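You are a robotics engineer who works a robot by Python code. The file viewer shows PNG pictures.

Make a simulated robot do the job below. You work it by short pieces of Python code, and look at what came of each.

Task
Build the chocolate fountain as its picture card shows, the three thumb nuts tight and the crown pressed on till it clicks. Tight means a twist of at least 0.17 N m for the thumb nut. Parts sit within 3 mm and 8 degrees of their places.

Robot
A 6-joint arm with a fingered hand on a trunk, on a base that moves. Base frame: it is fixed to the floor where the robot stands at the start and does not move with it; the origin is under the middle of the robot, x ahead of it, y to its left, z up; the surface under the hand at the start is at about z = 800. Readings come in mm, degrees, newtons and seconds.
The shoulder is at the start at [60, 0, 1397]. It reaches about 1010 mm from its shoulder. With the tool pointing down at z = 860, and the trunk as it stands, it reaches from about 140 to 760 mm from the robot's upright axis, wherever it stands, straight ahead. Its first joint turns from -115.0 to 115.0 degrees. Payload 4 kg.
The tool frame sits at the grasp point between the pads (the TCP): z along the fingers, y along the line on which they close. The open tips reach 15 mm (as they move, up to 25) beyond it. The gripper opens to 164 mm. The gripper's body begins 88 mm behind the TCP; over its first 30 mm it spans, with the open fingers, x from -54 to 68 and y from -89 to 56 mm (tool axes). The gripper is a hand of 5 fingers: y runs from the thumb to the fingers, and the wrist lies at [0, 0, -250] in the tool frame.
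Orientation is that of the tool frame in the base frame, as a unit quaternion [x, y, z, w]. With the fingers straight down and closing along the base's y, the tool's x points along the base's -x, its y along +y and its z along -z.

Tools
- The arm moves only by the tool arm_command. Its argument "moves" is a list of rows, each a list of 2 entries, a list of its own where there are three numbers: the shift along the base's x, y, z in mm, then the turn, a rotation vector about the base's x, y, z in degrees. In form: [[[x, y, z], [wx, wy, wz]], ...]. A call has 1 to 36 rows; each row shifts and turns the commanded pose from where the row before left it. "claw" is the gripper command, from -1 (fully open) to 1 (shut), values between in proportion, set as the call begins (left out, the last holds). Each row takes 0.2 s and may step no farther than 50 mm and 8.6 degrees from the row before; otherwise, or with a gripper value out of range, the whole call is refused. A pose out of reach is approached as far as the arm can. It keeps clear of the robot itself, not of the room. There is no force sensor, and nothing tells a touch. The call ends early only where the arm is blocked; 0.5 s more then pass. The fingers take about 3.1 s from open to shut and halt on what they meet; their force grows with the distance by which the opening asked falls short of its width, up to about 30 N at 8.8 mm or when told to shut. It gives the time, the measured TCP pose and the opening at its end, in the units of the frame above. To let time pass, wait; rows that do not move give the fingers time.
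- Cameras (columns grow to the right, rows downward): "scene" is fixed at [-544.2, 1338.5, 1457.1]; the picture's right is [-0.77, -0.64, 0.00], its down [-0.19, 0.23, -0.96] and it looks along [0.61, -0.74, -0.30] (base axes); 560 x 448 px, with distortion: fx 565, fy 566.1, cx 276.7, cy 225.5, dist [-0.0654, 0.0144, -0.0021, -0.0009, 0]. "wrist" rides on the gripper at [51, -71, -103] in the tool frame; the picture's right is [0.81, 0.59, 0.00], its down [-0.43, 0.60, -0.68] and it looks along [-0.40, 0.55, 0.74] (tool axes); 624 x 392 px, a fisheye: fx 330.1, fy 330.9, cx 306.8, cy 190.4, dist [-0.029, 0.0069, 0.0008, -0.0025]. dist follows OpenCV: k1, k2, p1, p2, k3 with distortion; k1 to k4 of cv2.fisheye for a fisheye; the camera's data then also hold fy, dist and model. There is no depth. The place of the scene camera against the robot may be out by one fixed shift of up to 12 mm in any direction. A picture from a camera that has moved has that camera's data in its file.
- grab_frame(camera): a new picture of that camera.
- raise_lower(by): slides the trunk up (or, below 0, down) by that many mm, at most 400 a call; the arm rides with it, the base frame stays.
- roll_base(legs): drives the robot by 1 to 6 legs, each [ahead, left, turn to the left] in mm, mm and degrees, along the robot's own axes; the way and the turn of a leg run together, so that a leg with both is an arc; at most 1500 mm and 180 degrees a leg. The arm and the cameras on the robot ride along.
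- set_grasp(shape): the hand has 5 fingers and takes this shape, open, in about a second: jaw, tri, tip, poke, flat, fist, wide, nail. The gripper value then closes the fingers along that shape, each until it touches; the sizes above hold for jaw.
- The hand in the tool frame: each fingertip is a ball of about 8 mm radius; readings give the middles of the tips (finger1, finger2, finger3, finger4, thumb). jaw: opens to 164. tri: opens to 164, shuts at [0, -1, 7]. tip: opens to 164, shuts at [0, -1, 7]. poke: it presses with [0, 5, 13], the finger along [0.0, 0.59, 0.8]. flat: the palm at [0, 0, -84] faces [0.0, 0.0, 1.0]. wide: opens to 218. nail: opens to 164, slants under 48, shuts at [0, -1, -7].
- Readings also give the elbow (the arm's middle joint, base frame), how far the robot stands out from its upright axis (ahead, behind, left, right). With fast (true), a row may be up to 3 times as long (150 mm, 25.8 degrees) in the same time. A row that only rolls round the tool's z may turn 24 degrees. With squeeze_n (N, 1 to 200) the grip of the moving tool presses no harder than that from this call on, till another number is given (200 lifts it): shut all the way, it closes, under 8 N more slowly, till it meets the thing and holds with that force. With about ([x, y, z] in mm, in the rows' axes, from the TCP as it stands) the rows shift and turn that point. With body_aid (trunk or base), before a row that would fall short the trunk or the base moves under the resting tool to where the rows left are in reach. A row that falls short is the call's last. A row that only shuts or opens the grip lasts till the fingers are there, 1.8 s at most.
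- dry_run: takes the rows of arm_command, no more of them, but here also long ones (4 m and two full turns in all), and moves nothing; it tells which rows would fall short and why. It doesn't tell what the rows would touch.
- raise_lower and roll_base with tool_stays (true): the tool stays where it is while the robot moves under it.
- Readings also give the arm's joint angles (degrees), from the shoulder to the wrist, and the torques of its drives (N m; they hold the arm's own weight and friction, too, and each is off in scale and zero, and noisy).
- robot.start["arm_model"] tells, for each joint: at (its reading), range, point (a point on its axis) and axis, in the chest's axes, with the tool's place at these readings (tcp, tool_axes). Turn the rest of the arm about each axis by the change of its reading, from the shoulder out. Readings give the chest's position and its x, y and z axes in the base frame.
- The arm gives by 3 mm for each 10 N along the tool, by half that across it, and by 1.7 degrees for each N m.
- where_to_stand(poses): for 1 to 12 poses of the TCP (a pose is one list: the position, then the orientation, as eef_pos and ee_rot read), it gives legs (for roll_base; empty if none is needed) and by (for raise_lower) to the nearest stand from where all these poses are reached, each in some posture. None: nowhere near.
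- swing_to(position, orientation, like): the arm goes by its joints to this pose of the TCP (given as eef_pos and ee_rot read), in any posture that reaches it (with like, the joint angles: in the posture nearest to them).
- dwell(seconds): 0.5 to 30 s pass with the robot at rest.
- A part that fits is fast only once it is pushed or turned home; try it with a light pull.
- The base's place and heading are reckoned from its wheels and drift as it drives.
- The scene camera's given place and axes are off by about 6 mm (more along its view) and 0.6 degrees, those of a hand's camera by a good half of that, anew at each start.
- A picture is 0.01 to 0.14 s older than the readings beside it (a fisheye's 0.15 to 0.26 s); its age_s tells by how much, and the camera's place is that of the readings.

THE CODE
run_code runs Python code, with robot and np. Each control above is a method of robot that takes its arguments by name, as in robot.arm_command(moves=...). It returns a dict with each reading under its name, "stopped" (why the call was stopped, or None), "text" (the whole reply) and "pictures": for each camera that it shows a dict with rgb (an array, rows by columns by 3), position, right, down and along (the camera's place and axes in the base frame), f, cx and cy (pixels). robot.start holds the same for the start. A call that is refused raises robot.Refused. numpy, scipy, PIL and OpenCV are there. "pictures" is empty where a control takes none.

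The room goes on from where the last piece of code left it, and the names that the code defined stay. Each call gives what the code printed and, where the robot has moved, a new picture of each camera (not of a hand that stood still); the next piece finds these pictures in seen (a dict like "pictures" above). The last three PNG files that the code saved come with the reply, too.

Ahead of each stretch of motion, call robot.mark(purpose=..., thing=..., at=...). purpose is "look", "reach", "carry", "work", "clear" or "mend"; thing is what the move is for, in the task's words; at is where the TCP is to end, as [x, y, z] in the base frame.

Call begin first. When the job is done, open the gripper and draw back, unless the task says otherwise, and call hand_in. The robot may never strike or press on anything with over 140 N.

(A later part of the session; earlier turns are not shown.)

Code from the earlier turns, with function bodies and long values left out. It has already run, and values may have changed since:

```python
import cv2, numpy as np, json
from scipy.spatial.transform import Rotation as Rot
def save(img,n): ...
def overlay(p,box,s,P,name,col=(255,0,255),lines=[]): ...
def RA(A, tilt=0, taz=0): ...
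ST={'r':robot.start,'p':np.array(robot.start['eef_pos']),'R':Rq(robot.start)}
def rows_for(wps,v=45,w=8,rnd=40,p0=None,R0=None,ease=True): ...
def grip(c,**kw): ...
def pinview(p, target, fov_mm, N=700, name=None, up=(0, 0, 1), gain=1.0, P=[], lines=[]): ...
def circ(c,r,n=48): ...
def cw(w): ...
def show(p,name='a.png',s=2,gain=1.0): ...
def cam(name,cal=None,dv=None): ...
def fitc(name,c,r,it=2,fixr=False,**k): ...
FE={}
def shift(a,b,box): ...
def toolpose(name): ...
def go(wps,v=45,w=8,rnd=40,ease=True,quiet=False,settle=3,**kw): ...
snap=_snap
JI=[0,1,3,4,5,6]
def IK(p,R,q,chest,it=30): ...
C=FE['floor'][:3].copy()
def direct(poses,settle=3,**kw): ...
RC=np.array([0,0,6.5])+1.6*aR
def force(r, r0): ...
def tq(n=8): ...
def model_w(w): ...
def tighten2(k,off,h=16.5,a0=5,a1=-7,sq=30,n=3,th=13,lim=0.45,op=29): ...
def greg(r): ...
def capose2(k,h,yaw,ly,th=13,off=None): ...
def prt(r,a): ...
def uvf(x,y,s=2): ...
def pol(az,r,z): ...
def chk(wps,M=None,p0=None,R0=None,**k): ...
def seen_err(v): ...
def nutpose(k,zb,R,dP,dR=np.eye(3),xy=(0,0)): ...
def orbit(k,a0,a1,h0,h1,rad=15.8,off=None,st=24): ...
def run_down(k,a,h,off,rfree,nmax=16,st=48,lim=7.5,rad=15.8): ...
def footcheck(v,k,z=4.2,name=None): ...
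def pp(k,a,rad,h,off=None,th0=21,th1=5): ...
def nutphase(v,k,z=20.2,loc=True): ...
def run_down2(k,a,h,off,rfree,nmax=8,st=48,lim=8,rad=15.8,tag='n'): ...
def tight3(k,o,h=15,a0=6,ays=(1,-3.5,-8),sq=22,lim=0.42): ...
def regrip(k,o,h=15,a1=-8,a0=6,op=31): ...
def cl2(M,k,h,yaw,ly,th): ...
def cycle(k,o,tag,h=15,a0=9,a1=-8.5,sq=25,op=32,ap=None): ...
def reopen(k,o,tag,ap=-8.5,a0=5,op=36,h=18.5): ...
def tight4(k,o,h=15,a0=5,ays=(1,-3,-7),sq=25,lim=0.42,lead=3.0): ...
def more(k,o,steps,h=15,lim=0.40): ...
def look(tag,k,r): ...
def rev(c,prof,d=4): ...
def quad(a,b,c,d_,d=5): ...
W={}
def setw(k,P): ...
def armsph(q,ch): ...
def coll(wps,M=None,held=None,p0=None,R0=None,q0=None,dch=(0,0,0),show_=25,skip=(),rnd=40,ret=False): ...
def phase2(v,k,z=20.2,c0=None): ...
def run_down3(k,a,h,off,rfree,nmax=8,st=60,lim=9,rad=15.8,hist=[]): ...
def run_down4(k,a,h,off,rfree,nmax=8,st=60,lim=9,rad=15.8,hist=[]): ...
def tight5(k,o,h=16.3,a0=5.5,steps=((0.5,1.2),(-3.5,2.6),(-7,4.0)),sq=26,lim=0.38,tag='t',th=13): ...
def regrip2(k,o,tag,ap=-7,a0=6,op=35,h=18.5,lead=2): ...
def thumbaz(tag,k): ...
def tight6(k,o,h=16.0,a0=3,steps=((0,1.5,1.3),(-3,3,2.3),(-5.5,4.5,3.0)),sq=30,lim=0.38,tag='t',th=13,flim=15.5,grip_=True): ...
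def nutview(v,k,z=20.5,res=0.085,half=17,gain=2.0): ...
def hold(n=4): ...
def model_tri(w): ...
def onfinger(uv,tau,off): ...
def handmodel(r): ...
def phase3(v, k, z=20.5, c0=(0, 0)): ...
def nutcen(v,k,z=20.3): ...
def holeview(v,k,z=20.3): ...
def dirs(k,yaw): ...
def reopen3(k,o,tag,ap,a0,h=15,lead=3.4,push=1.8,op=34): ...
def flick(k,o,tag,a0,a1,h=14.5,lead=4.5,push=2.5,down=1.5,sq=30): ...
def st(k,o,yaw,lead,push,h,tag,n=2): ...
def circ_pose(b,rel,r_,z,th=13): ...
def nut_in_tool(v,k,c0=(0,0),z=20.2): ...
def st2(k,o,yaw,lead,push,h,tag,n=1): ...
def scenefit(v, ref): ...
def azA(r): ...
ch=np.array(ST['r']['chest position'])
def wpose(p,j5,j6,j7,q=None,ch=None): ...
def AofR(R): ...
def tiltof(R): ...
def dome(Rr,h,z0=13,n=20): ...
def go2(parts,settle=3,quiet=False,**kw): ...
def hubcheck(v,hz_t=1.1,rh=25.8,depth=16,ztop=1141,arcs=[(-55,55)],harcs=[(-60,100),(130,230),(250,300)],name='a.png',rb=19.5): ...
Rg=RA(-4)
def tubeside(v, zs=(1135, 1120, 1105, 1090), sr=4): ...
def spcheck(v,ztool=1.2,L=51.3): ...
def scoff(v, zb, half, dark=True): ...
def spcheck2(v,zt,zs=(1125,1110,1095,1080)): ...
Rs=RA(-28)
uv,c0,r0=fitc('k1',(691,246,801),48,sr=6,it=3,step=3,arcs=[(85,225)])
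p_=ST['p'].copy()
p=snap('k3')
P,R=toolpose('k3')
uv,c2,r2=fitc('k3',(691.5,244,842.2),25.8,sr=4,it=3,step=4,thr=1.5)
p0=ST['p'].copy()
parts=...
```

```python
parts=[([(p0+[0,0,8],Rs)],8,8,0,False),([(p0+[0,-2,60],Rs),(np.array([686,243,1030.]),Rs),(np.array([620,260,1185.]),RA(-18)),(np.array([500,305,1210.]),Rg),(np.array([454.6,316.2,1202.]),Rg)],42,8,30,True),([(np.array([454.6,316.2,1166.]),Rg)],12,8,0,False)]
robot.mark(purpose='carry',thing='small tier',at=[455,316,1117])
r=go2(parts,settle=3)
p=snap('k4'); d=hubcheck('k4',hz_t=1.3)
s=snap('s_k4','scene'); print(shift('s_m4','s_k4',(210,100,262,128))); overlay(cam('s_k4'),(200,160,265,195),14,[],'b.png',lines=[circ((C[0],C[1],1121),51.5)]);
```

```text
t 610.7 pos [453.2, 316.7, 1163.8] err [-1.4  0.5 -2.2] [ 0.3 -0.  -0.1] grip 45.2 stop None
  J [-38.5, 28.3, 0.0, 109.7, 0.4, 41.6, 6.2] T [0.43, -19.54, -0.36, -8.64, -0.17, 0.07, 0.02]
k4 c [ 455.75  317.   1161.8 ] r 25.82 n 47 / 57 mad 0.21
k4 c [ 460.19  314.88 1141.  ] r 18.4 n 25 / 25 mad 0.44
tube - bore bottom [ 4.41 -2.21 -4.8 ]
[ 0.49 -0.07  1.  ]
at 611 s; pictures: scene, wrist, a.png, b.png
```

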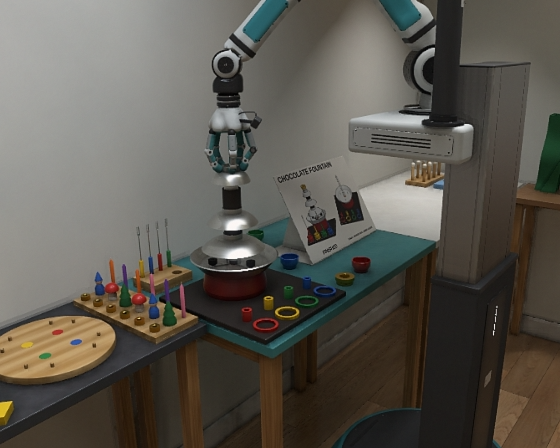

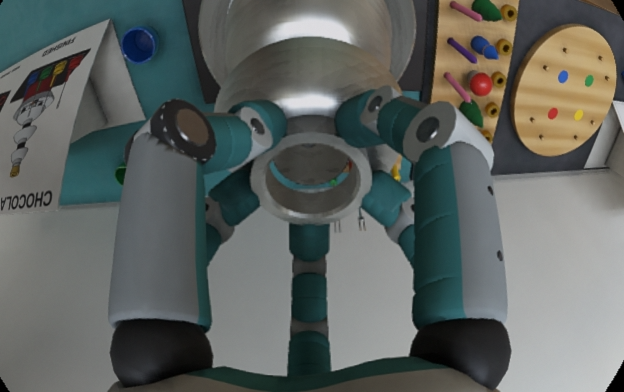

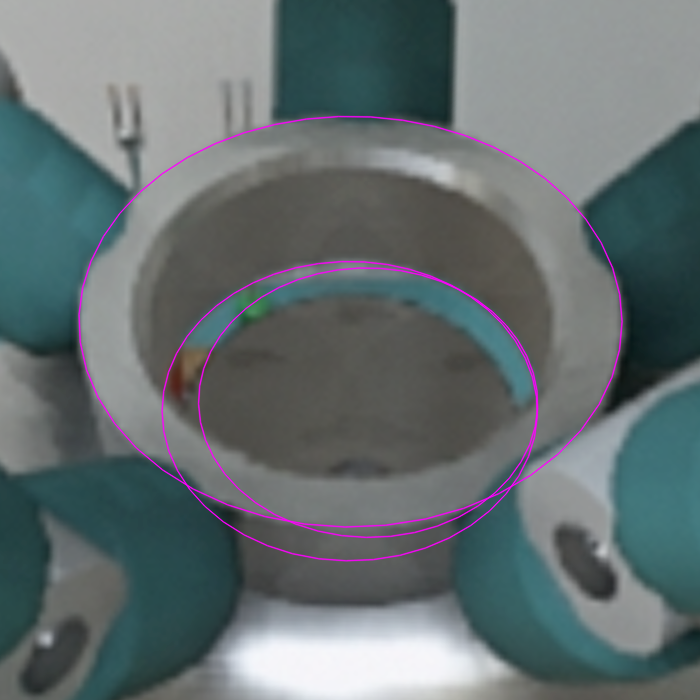

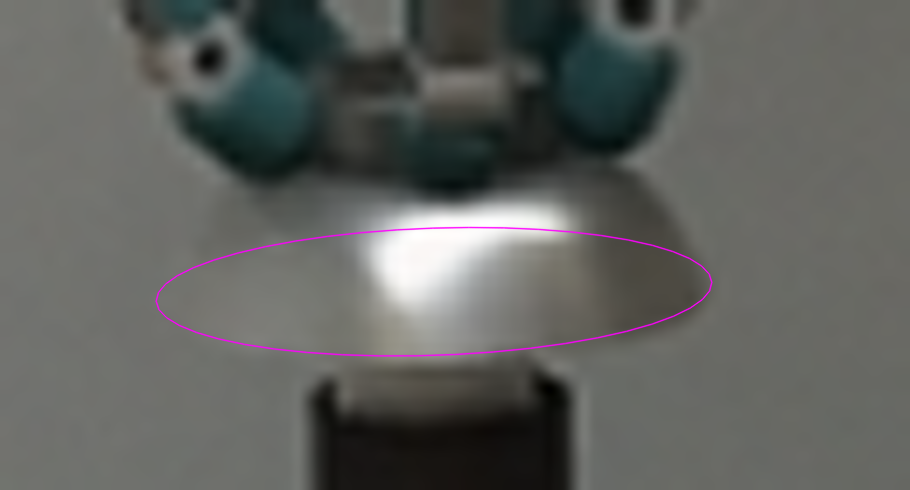

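```python
uv,tc,tr=fitc('k4',(456.3,317,1141),18.4,sr=1.5,it=3,step=3,arcs=[(-55,55)],fixr=True,pol=1)
o=np.r_[tc[:2]-[455.78,317.09],0]; print(o)
assert np.linalg.norm(o)<1.8
o=o*0.8
r0=ST['r']; p_=ST['p'].copy()
r=direct([(p_+o+[0,0,-1.5],Rg),(p_+o+[0,0,-4],Rg),(p_+o+[0,0,-7.5],Rg),(p_+o+[0,0,-11.5],Rg)],settle=2)
print(force(r,r0),r['fingertips'])
p=snap('k5'); P,R=toolpose('k5'); print(P)
uv,c2,r2=fitc('k5',P+R@[-0.5,2.4,1.3],25.8,sr=2,it=3,step=5,arcs=[(-60,100),(130,230),(250,300)]); print(R.T@(c2-P))
im,back=pinview(cam('k5'),P+R@[0,0,9],70,700,'a.png',gain=1.2)
```

```text
k4 c [ 456.6   317.17 1141.  ] r 18.4 n 34 / 34 mad 0.25
[0.81687216 0.07684035 0.        ]
t 612.0 pos [456.2, 315.0, 1151.8] err [ 0.9 -1.3 -2.7] [ 0.4  0.  -0.1] grip 45.1 stop None
  J [-38.2, 29.6, 0.0, 109.6, 0.6, 40.4, 5.8] T [1.03, -18.71, -0.34, -6.95, -0.41, 0.01, -0.07]
[-0.9  1.1  3.5] [[30.4, -9.1, 6.3], [18.2, 25.6, 6.3], [-17.9, 26.0, 6.3], [-28.3, -9.0, 5.8], [0.1, -30.0, 5.5]]
[ 456.35006021  315.77301844 1151.78168367]
k5 c [ 458.14  316.76 1150.49] r 25.81 n 47 / 56 mad 0.19
[-0.11804875  2.02952381  1.30013365]
at 612 s; pictures: scene, wrist, a.png
```

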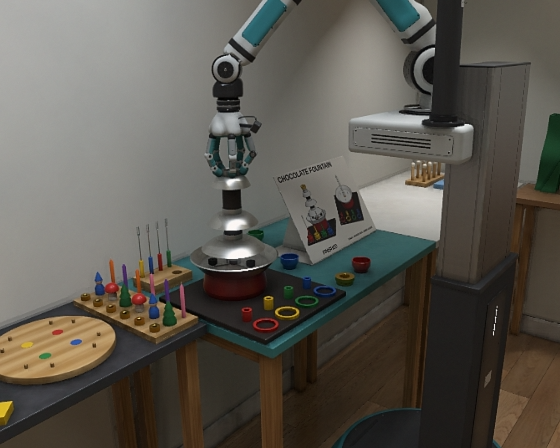

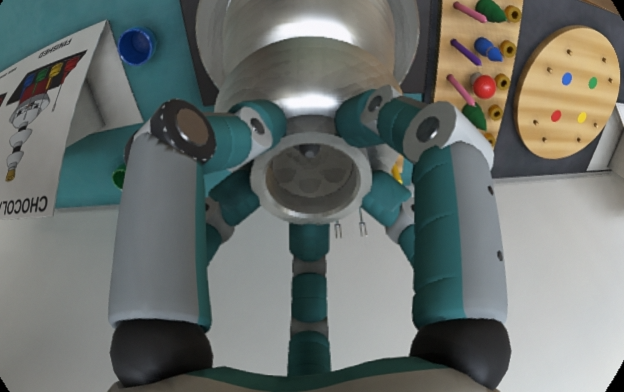

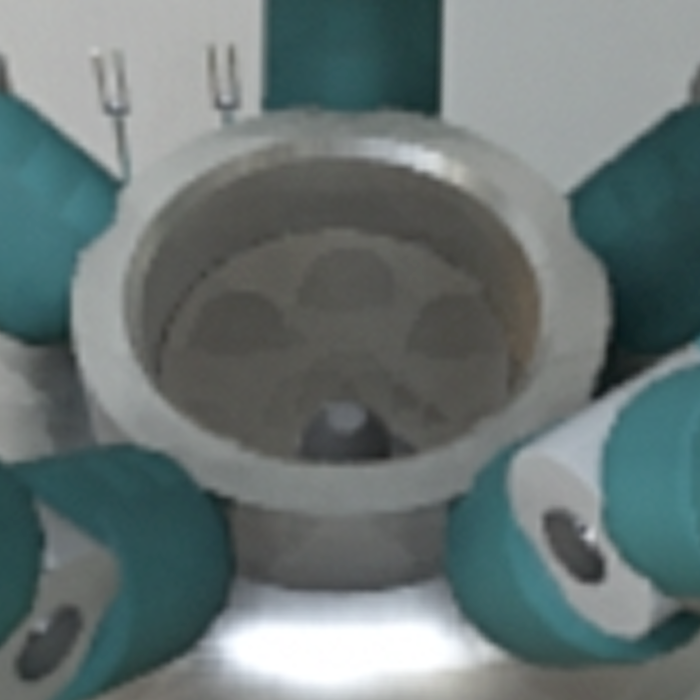

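```python
r0=ST['r']; p_=ST['p'].copy()
r=go([(np.array([455.0,316.7,1126.]),Rg),(np.array([455.0,316.7,1118.7]),Rg)],v=12,settle=1,rnd=3)
print(force(r,r0),r['fingertips'])
robot.mark(purpose='clear',thing='small tier',at=[455,317,1168])
r=direct([(ST['p'],Rg)],settle=1,claw=cw(72))
p=snap('k6'); show(p,'a.png',2,1.2)
s=snap('s_k6','scene'); overlay(cam('s_k6'),(180,150,290,290),7,[],'b.png',lines=[circ((C[0],C[1],1114.5),26),circ((C[0],C[1],1073),51.5)]);
ims=[pinview(cam(v),(257.5,70.7,812),90,450,None,gain=1.3)[0] for v in ('t2','v2','v1')]
save(np.hstack(ims),'c.png'); print(FE['crown'])
```

```text
t 613.1 pos [455.7, 314.6, 1120.2] err [ 0.7 -2.1  1.5] [ 0.3 -0.2 -0.1] grip 45.2 stop None
  J [-38.3, 33.5, 0.0, 109.4, 0.5, 36.8, 5.9] T [0.33, -15.51, -0.67, -4.89, -0.31, 0.23, 0.08]
[ 1.2 -0.2  5.9] [[30.4, -9.1, 6.3], [18.2, 25.6, 6.3], [-17.9, 26.0, 6.3], [-28.3, -9.0, 5.8], [-0.4, -28.7, 6.1]]
t 614.7 pos [456.3, 314.4, 1114.4] err [ 1.3 -2.3 -4.3] [ 0.3 -0.  -0.1] grip 73.9 stop None
  J [-38.3, 33.9, 0.0, 109.5, 0.4, 36.2, 6.0] T [0.43, -19.79, -0.03, -6.99, -0.09, 0.18, 0.01]
[257.50937817  70.73284854 821.29105984  28.00942541]
at 615 s; pictures: scene, wrist, a.png, b.png, c.png
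```

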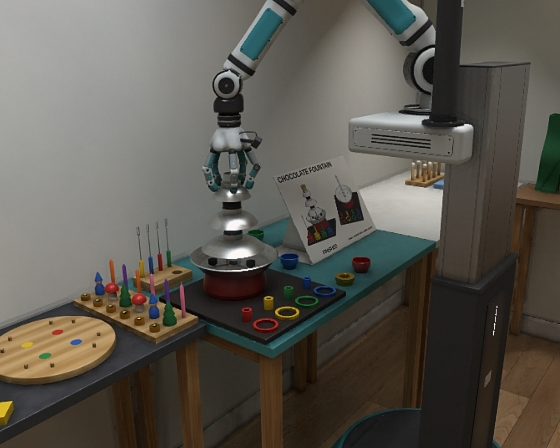

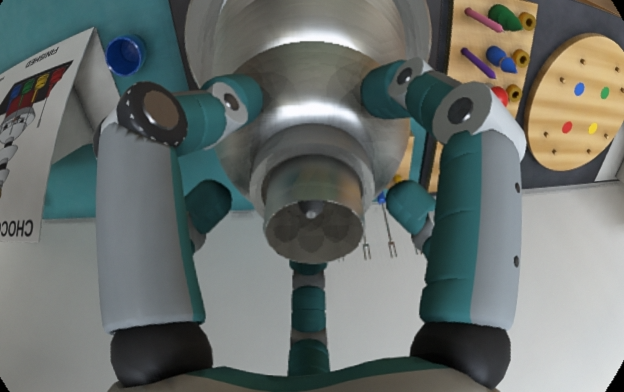

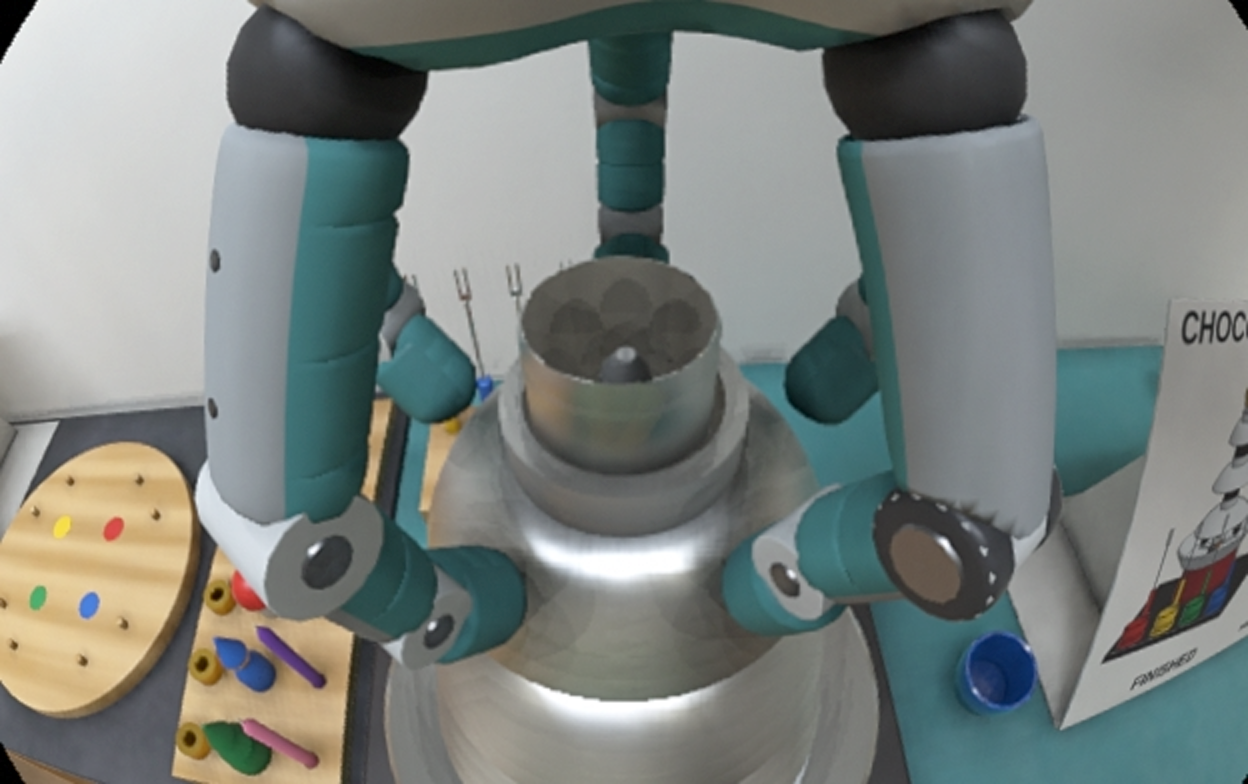

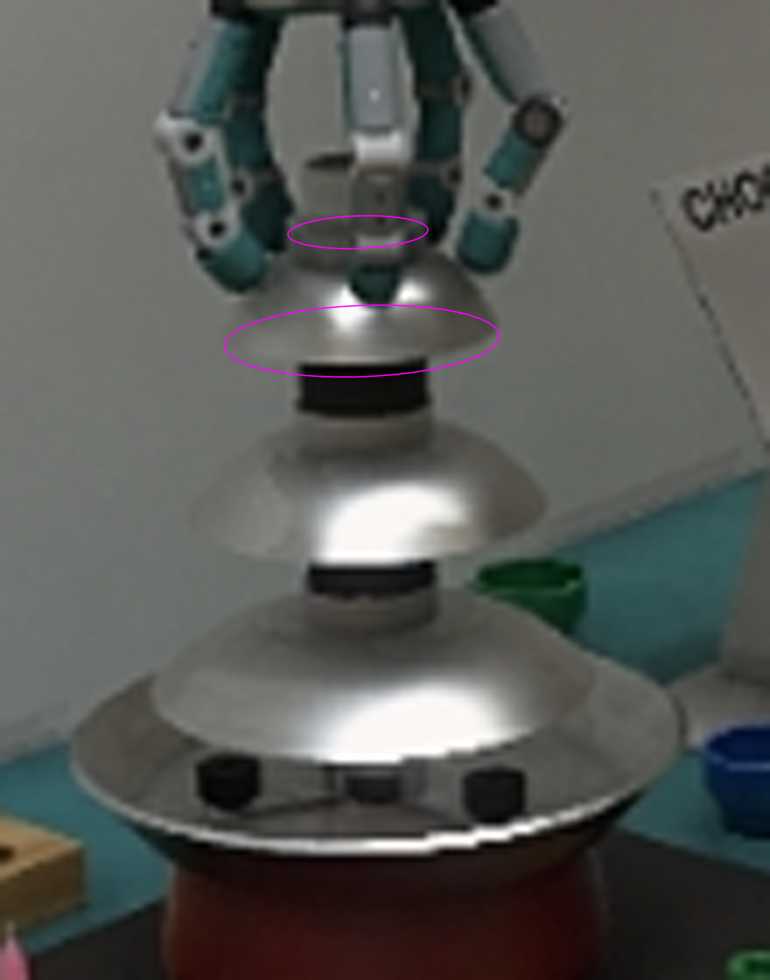

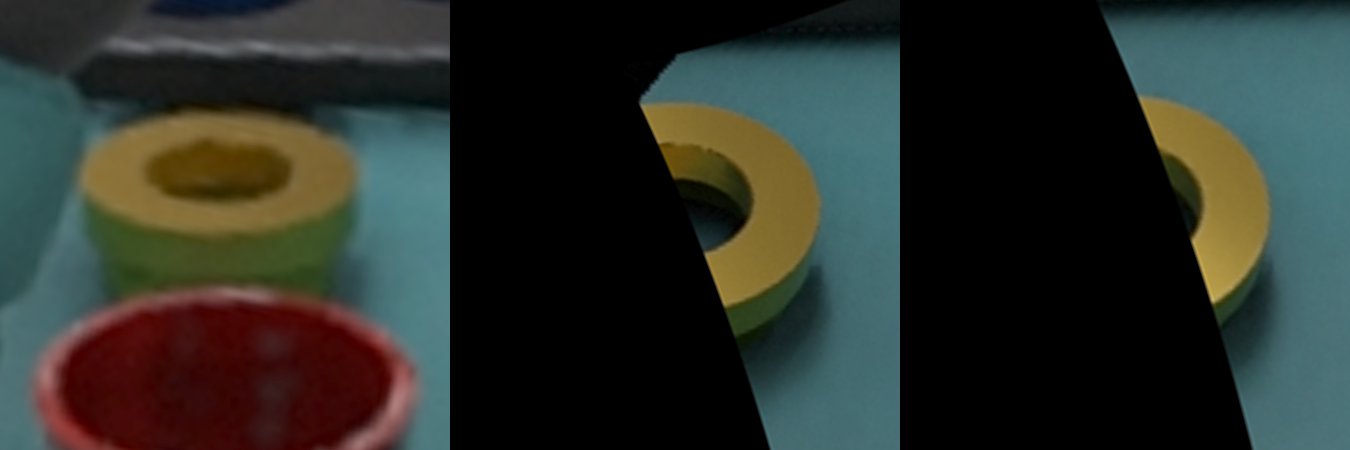

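```python
setw('smallT',rev(C,[(26,1119),(26,1107),(40,1097),(51.5,1078)]))
p_=ST['p'].copy()
parts=[([(np.array([p_[0],p_[1],1168.]),Rg)],30,8,0,True),([(np.array([440,285,1180.]),Rg),(np.array([385,150,1090.]),Rg),(np.array([300,90,930.]),Rg),(np.array([257,70,875.]),Rg),(np.array([256,70.5,856.]),Rg)],45,8,30,True)]
coll(sum([a[0] for a in parts],[]),show_=70,M=model_w(72));
rows,poses=rows_for(parts[1][0],45,8,30,p0=parts[0][0][0][0]); qq=np.array(ST['r']['joint angles'],float)
for P,R in poses:
    qq,e=IK(P,R,qq,ch); print(np.round(P),np.round(qq[JI]))
```

```text
end [-19.  69. 136.  -0. -25. -13.] min [-39.  22. 109.  -0. -25. -13.] max [-19.  69. 141.   1.  42.   7.] step 1.9 err 0.0
  tube/hand 3 @[427, 252, 1158]; smallT/hand 9 @[455, 317, 1129]; spT2/hand 21 @[455, 317, 1129]; cupR/hand 21 @[256, 70, 856]; crown/hand 23 @[256, 70, 856]; table/hand 40 @[256, 70, 856]; ringB/hand 54 @[256, 70, 856]; sockB/hand 58 @[256, 70, 856]; midT/hand 69 @[455, 317, 1129]
[ 446.  298. 1175.] [-37.  25. 113.   0.  42.   5.]
[ 430.  261. 1164.] [-35.  23. 119.   0.  38.   3.]
[ 416.  226. 1141.] [-32.  22. 125.   0.  33.  -0.]
[ 402.  191. 1117.] [-29.  22. 130.   0.  27.  -3.]
[ 387.  158. 1093.] [-25.  24. 135.   0.  22.  -7.]
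[ 368.  138. 1059.] [-24.  28. 138.   0.  14.  -9.]
[ 349.  124. 1022.] [-23.  34. 140.   0.   7.  -9.]
[329. 110. 984.] [-22.  41. 140.  -1.  -1. -10.]
[309.  96. 947.] [-20.  48. 140.  -0.  -9. -12.]
[285.  83. 911.] [-19.  56. 140.  -0. -16. -13.]
[259.  71. 877.] [-19.  64. 139.  -0. -23. -13.]
[256.  70. 856.] [-19.  69. 136.  -0. -25. -13.]
at 615 s; pictures: none, as the robot has not moved
```

```python
parts=[([(np.array([p_[0],p_[1],1168.]),Rg)],30,8,0,True),([(np.array([428,240,1182.]),Rg),(np.array([388,135,1105.]),Rg),(np.array([303,88,935.]),Rg),(np.array([257,71,875.]),Rg),(np.array([256,71,856.]),Rg)],45,8,30,True)]
q=coll(sum([a[0] for a in parts],[]),show_=40,M=model_w(72),rnd=10);
robot.mark(purpose='reach',thing='crown',at=[256,71,823])
r=go2(parts,settle=3)
p=snap('c1'); show(p,'a.png',2,1.2); P,R=toolpose('c1'); print(P,seen_err('c1')[0],np.degrees(Rot.from_matrix(seen_err('c1')[1]).as_rotvec()))
```

```text
end [-19.  69. 136.  -0. -25. -13.] min [-39.  19. 109.  -0. -25. -13.] max [-19.  69. 141.   1.  42.   7.] step 1.9 err 0.0
  smallT/hand 9 @[455, 317, 1129]; tube/hand 14 @[455, 317, 1138]; spT2/hand 21 @[455, 317, 1129]; cupR/hand 22 @[256, 71, 856]; crown/hand 23 @[256, 71, 856]
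t 618.6 pos [250.6, 67.3, 854.9] err [-5.4 -3.7 -1.1] [ 0.3 -0.  -0.1] grip 73.4 stop None
  J [-18.8, 69.1, 0.0, 136.9, -0.7, -26.2, -12.6] T [-0.04, -16.88, -0.28, 3.0, -0.11, 0.18, -0.01]
[252.40097088  66.89690331 855.13533975] [3.59902912 4.10309669 0.86466025] [-0.31617205  0.11272557 -0.00760697]
at 619 s; pictures: scene, wrist, a.png
```

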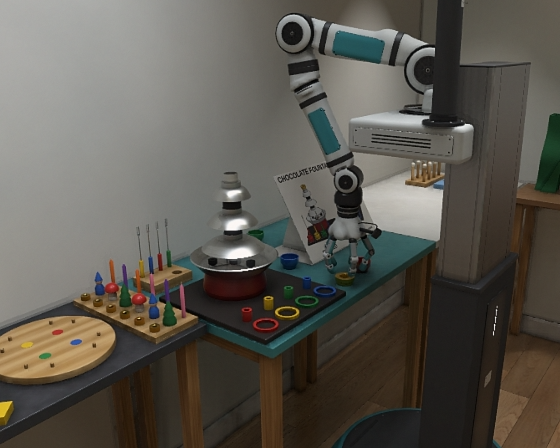

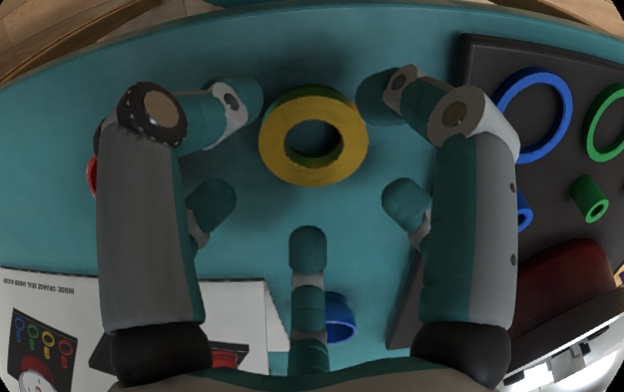

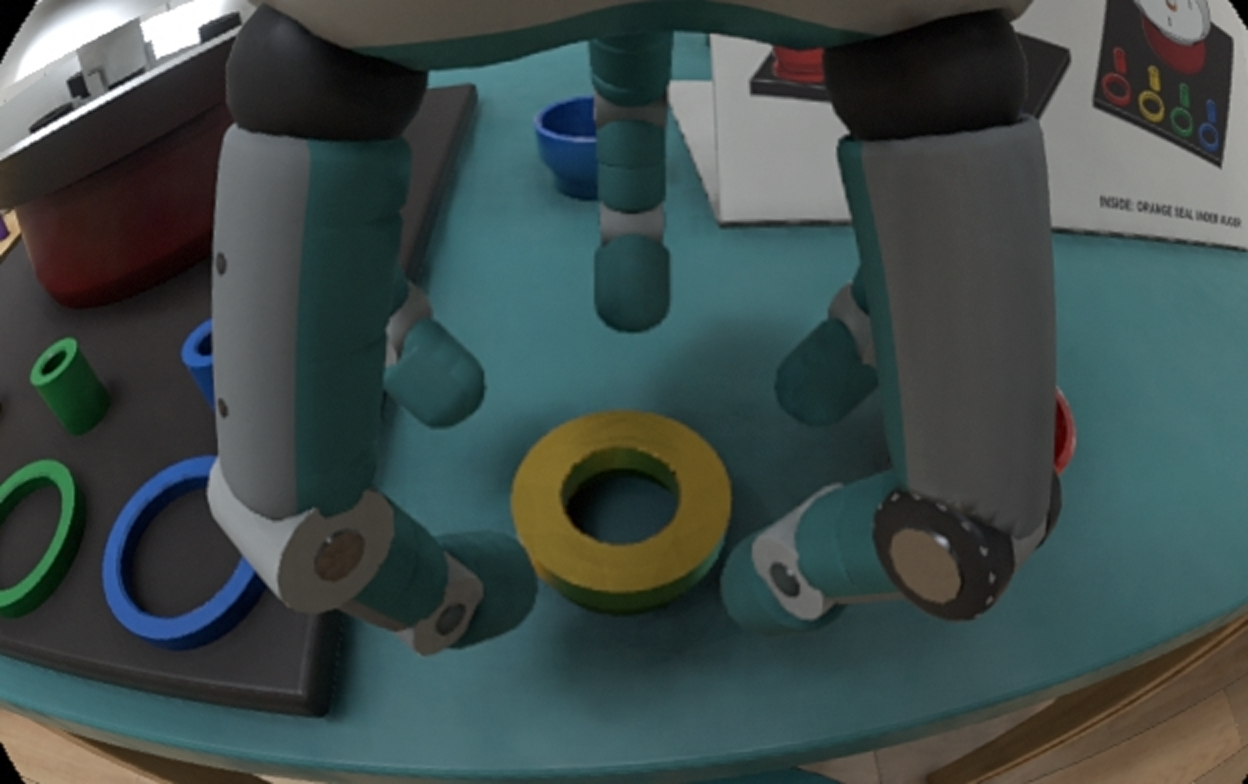

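```python
for z in (819,821,823):
    uv,c2,r2=fitc('c1',(257.5,70,z),28,sr=3,it=3,step=4,ch=(1,0,0),pol=-1)
    uv,c3,r3=fitc('c1',c2,15,sr=2,it=3,step=6,ch=(1,0,0),pol=1)
uv,c2,r2=fitc('c1',(257.5,70,821.3),28,sr=3,it=3,step=4,ch=(1,0,0),pol=-1)
pinview(cam('c1'),c2+[0,0,-8],75,700,'a.png',gain=1.5,lines=[circ(c2,r2),circ(c2+[0,0,-10],r2),circ(c2+[0,0,-21.3],24)]);
s=snap('s_c1','scene')
a=overlay(cam('s_k6'),(328,264,364,294),20,[],'b.png',lines=[]); 
pinview(cam('t2'),c2+[0,0,-8],75,700,'c.png',gain=1.5,lines=[circ(c2,r2),circ(c2+[0,0,-10],r2),circ(c2+[0,0,-21.3],24)]);
print(P+R@RC)
```

```text
c1 c [258.67  69.12 819.  ] r 28.37 n 81 / 89 mad 0.11
c1 c [258.36  69.25 819.  ] r 15.23 n 60 / 60 mad 0.18
c1 c [257.28  69.16 821.  ] r 27.96 n 81 / 89 mad 0.1
c1 c [256.98  69.3  821.  ] r 15.01 n 60 / 60 mad 0.18
c1 c [255.9   69.21 823.  ] r 27.55 n 81 / 89 mad 0.1
c1 c [255.6   69.33 823.  ] r 14.79 n 60 / 60 mad 0.19
c1 c [257.08  69.17 821.3 ] r 27.9 n 81 / 89 mad 0.1
[254.00986098  66.8213327  848.637976  ]
at 619 s; pictures: a.png, b.png, c.png
```

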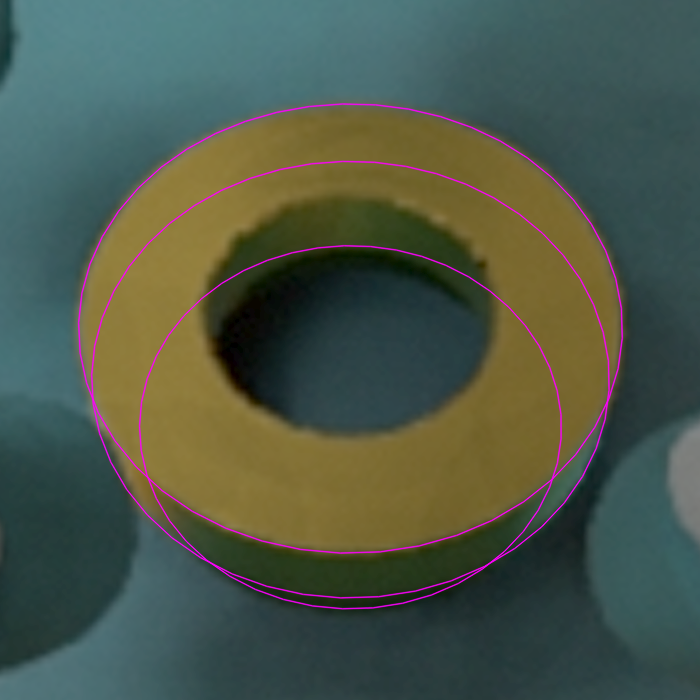

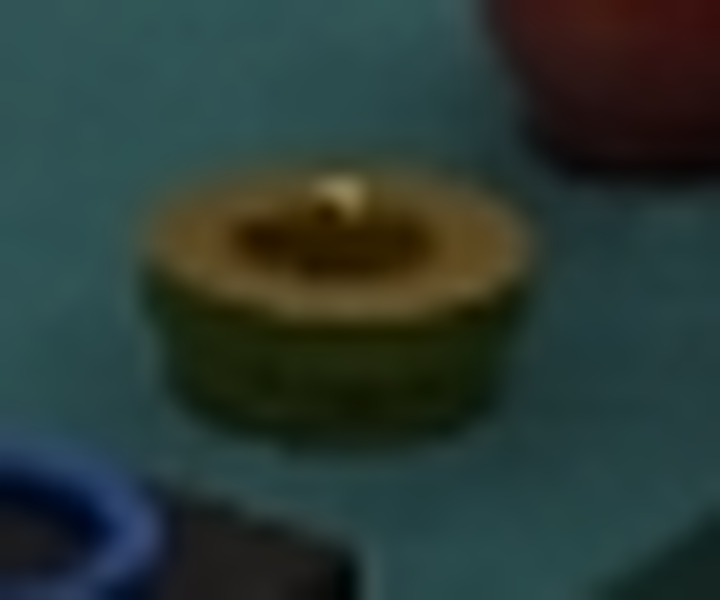

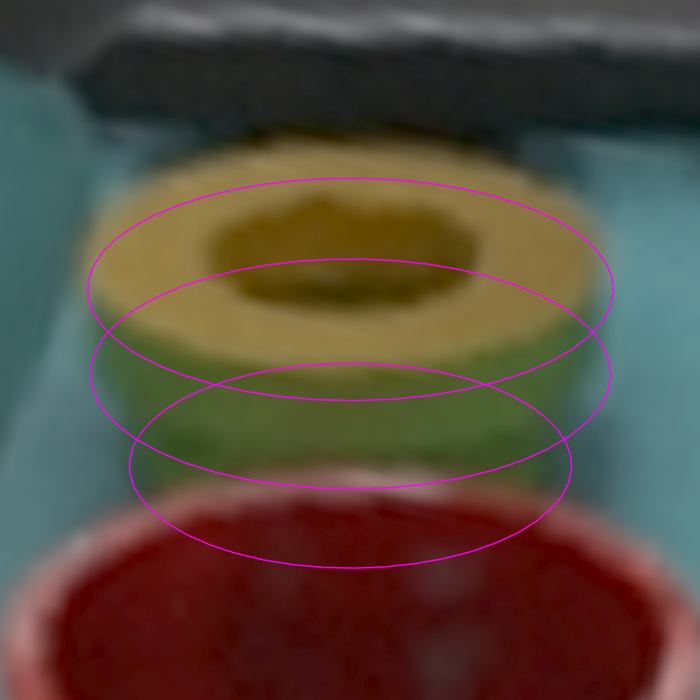

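```python
p_=ST['p'].copy()
r=go([(p_+[1.8,2.0,-12],Rg),(p_+[1.8,2.0,-31.6],Rg)],v=10,settle=2,rnd=5)
p=snap('c2'); P,R=toolpose('c2'); print('ring',P+R@RC)
for z in (820,821.3,822.6):
    uv,c2,r2=fitc('c2',(257.1,69.2,z),28,sr=4,it=3,step=4,ch=(1,0,0),pol=-1); print(R.T@(c2-P), c2-(P+R@RC))
show(p,'a.png',2,1.2)
```

```text
t 620.0 pos [257.5, 71.9, 824.3] err [-0.3 -1.1 -0.1] [ 0.3 -0.  -0.1] grip 73.4 stop None
  J [-19.3, 74.4, 0.0, 131.7, -0.7, -26.4, -12.1] T [0.12, -16.72, -0.28, 3.44, -0.01, 0.1, -0.07]
ring [259.30749958  72.48018307 817.33268815]
c2 c [258.63  70.81 820.  ] r 28.33 n 89 / 90 mad 0.09
[-1.9862111  -0.14874839  3.82119034] [-0.67486625 -1.66800931  2.66731185]
c2 c [257.53  70.9  821.3 ] r 27.99 n 89 / 90 mad 0.09
[-1.32282657 -1.03479479  2.51958161] [-1.7803583  -1.58298097  3.96731185]
c2 c [256.42  70.98 822.6 ] r 27.64 n 89 / 90 mad 0.09
[-0.65816379 -1.91991185  1.21798278] [-2.88573966 -1.4963761   5.26731185]
at 620 s; pictures: scene, wrist, a.png
```

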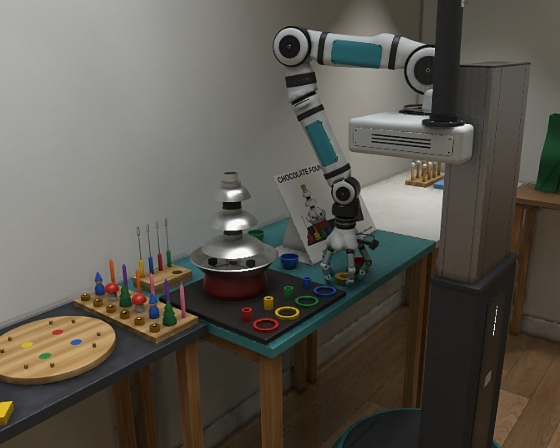

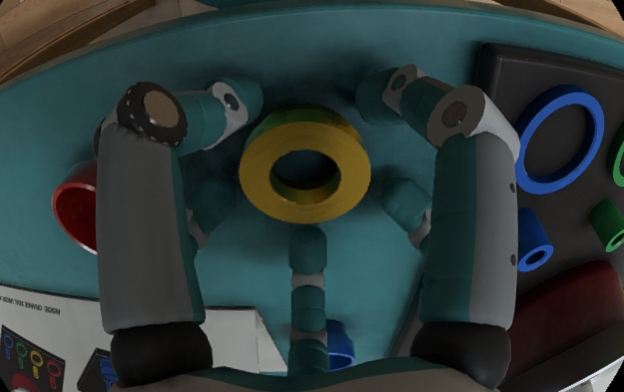

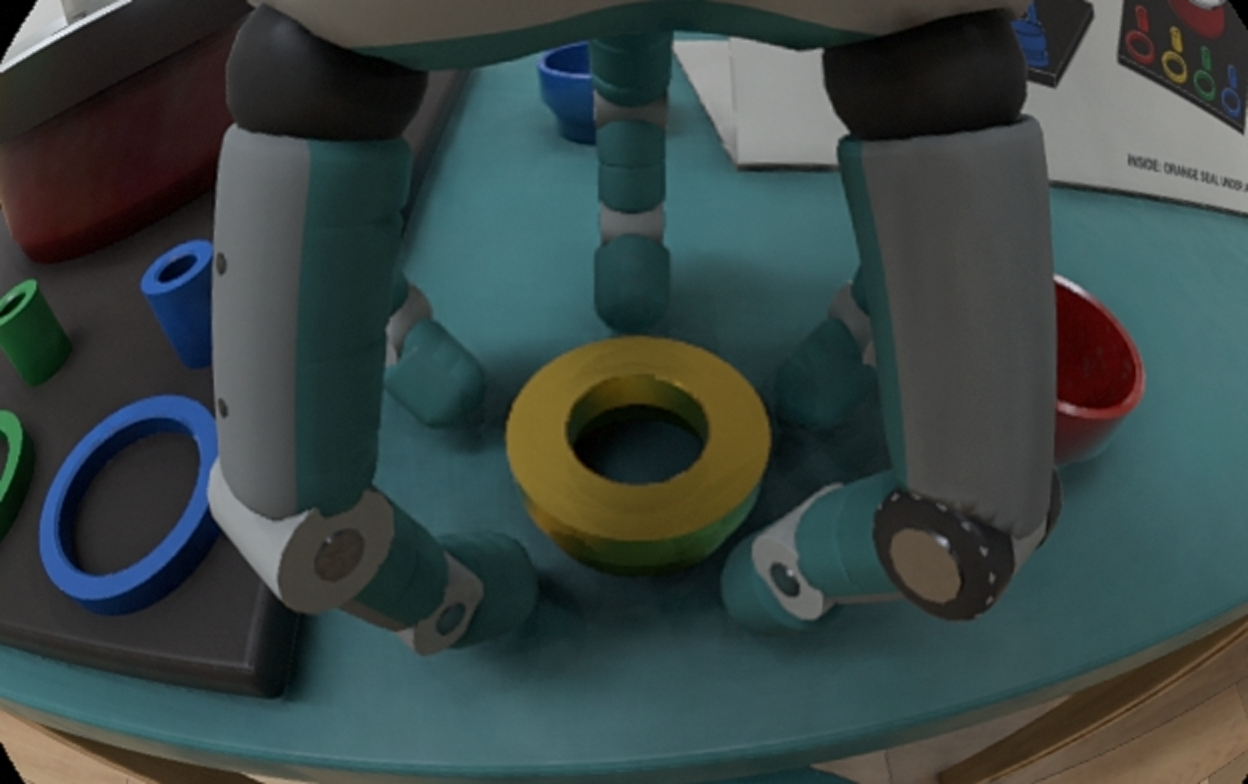

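```python
r=direct([(ST['p']+[-1.3,-1.0,0],Rg)],settle=3,claw=1,squeeze_n=30); print(r['fingertips'])
p=snap('c3'); P,R=toolpose('c3'); print('ring',P+R@RC)
uv,c2,r2=fitc('c3',(257.5,70.5,821.3),28,sr=4,it=3,step=4,ch=(1,0,0),pol=-1); print(R.T@(c2-P))
show(p,'a.png',2,1.2)
W.pop('crown',None)
CRH=np.array([[rr*np.cos(a),rr*np.sin(a),z,1] for a in np.linspace(0,6.28,12) for rr,z in ((28,3),(24,24))])
p0=ST['p'].copy()
parts=[([(p0+[0,0,8],Rg)],8,8,0,False),([(p0+[4,2,50],Rg),(np.array([305,88,938.]),Rg),(np.array([388,130,1110.]),Rg),(np.array([432,240,1192.]),Rg),(np.array([454.6,316.6,1188.]),Rg)],45,8,30,True),([(np.array([454.6,316.6,1173.]),Rg)],8,8,0,False)]
coll(sum([a[0] for a in parts],[]),held=CRH,show_=50,rnd=10);
```

```text
t 621.4 pos [254.9, 69.6, 823.4] err [-1.6 -2.4 -1. ] [ 0.3 -0.  -0.1] grip 52.3 stop None
  J [-19.2, 74.6, 0.0, 131.7, -0.7, -26.5, -12.2] T [-0.22, -16.41, -0.22, 3.52, -0.19, 0.15, 0.13]
[[31.0, -10.4, 5.9], [19.6, 26.4, 6.3], [-18.7, 26.0, 5.6], [-31.1, -10.1, 6.0], [0.4, -34.0, 5.8]]
ring [258.4299421   71.07172849 816.38178141]
c3 c [258.23  71.3  821.3 ] r 27.84 n 79 / 86 mad 0.11
[-0.62088081  1.26496597  1.58279704]
end [-39.  28. 109.   0.  43.   7.] min [-39.  18. 109.  -1. -26. -12.] max [-20.  73. 141.   0.  45.   7.] step 1.9 err 0.0
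  tube/hand 7 @[455, 317, 1173]; table/hand 9 @[257, 72, 834]; cupR/hand 19 @[257, 72, 834]; smallT/hand 29 @[455, 317, 1173]; spT2/hand 49 @[455, 317, 1173]; ringB/hand 50 @[257, 72, 834]
at 621 s; pictures: scene, wrist, a.png
```

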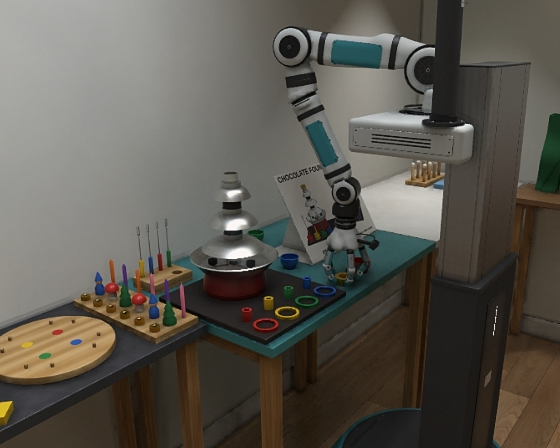

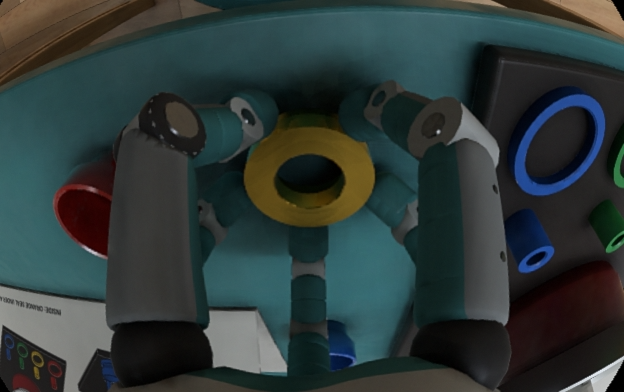

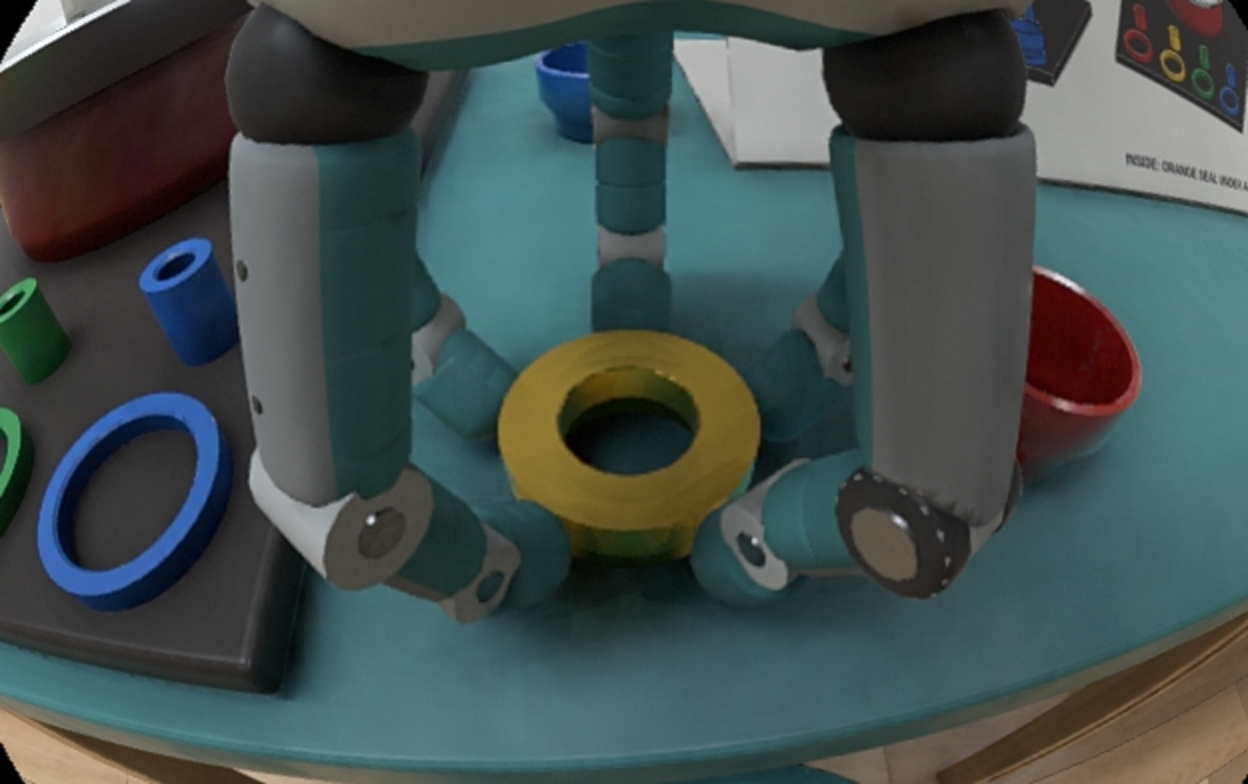

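```python
parts[-1]=([(np.array([455.0,316.6,1171.5]),Rg)],8,8,0,False)
robot.mark(purpose='carry',thing='crown',at=[455,317,1163])
r=go2(parts,settle=3)
p=snap('c4'); P,R=toolpose('c4'); print(P)
uv,cc,r2=fitc('c4',P+R@[-0.6,1.3,1.6],28,sr=2,it=3,step=4,ch=(1,0,-1),pol=-1); print(R.T@(cc-P))
pinview(cam('c4'),cc+[0,0,-8],75,700,'a.png',gain=1.3,lines=[circ(cc,r2),circ(np.r_[cc[:2],1141],18.4)]);
s=snap('s_c4','scene'); print(shift('s_k4','s_c4',(210,100,262,128))); overlay(cam('s_c4'),(205,145,260,200),14,[],'b.png',lines=[circ((C[0],C[1],1141),18.5)]);
```

```text
t 625.8 pos [455.9, 315.2, 1170.8] err [ 0.9 -1.4 -0.7] [ 0.3 -0.  -0.1] grip 52.5 stop None
  J [-38.3, 27.6, 0.0, 109.6, 0.4, 42.5, 6.1] T [0.07, -19.62, -0.49, -7.84, -0.14, 0.16, -0.01]
[ 454.4341476   314.55839079 1169.77498947]
c4 c [ 457.14  315.35 1168.18] r 28.05 n 65 / 75 mad 0.17
[-0.76596036  2.70658807  1.60474108]
[-0.23 -2.85  0.99]
at 626 s; pictures: scene, wrist, a.png, b.png
```

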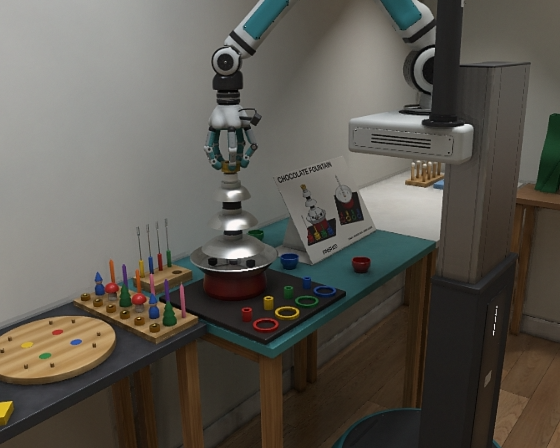

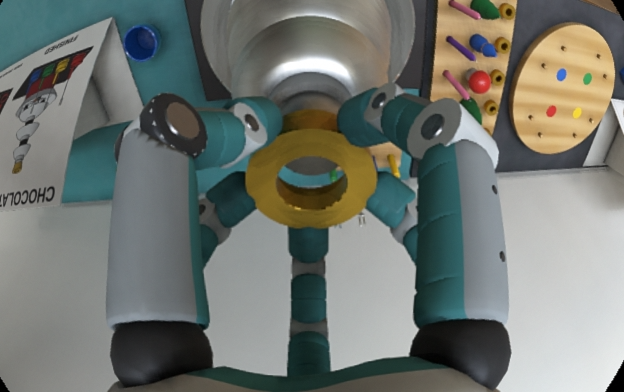

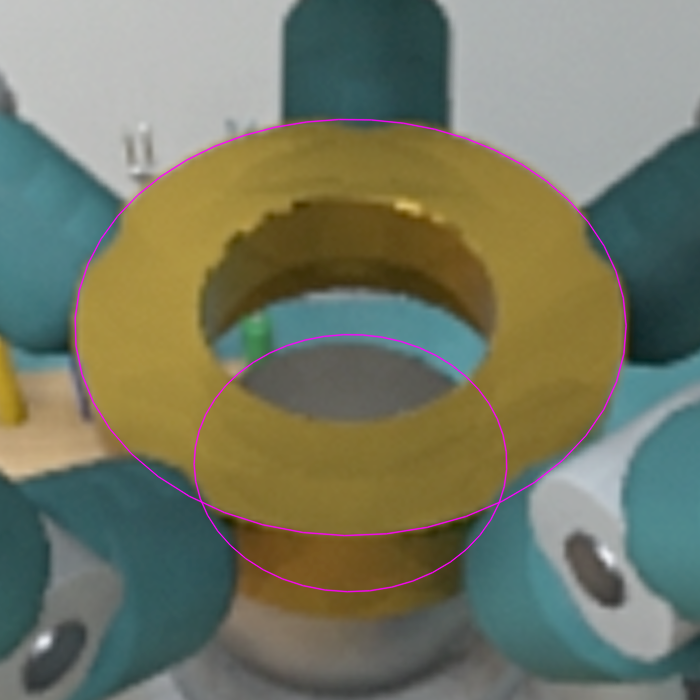

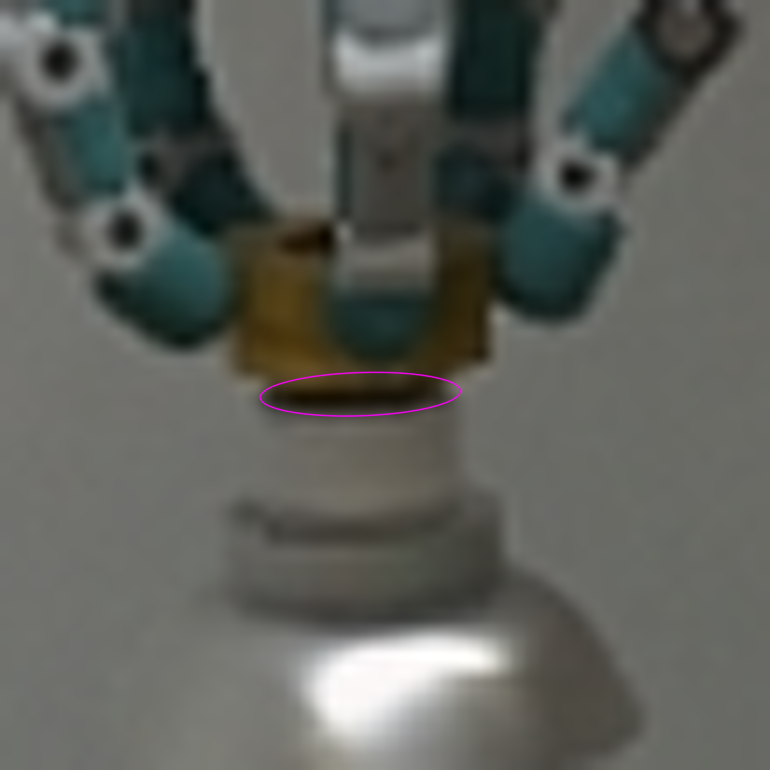

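```python
uv,tc,tr=fitc('c4',(456,316,1140.3),18.4,sr=1.5,it=3,step=3,arcs=[(-42,42)],fixr=True,pol=1)
o=np.r_[tc[:2]-cc[:2],0]; print(o)
o=np.clip(o,-1,1)*0.6
robot.mark(purpose='work',thing='crown',at=[455,317,1151])
r0=ST['r']; RC0=r0; p_=ST['p'].copy()
r=direct([(p_+o+[0,0,-2.5],Rg),(p_+o+[0,0,-6],Rg),(p_+o+[0,0,-9],Rg),(p_+o+[0,0,-12],Rg)],settle=2)
print(force(r,r0),r['fingertips'])
def crcheck(v):
    p=snap(v); P,R=toolpose(v); 
    uv,cc,r2=fitc(v,P+R@[-0.7,2.6,1.6],28,sr=3,it=3,step=4,ch=(1,0,-1),pol=-1); print(np.round(P,1),np.round(R.T@(cc-P),2))
    pinview(cam(v),P+R@[-0.7,2.6,9.6],75,700,'a.png',gain=1.3,lines=[]);
    s=snap('s_'+v,'scene'); print('hand',shift('s_c4','s_'+v,(210,100,262,128))); overlay(cam('s_'+v),(205,145,260,200),14,[],'b.png',lines=[circ((C[0],C[1],1141),18.5)]);
crcheck('c5')
```

```text
c4 c [ 456.56  316.26 1140.3 ] r 18.4 n 26 / 27 mad 0.19
[-0.57312828  0.90528395  0.        ]
t 627.1 pos [455.3, 316.2, 1156.9] err [ 0.6 -0.9 -2.6] [ 0.3 -0.  -0.1] grip 52.5 stop None
  J [-38.4, 29.1, 0.0, 109.6, 0.4, 40.9, 6.1] T [-0.85, -19.11, -0.42, -7.36, 0.03, 0.1, 0.11]
[ 0.6 -1.1  1.5] [[31.7, -9.0, 4.6], [20.3, 26.2, 6.5], [-18.0, 25.3, 5.4], [-28.6, -10.5, 5.7], [0.1, -32.4, 5.1]]
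c5 c [ 457.95  315.94 1155.34] r 28.02 n 61 / 74 mad 0.13
[ 455.2  315.2 1156.9] [-0.84  2.73  1.6 ]
hand [-0.02  5.48  1.  ]
at 627 s; pictures: scene, wrist, a.png, b.png
```

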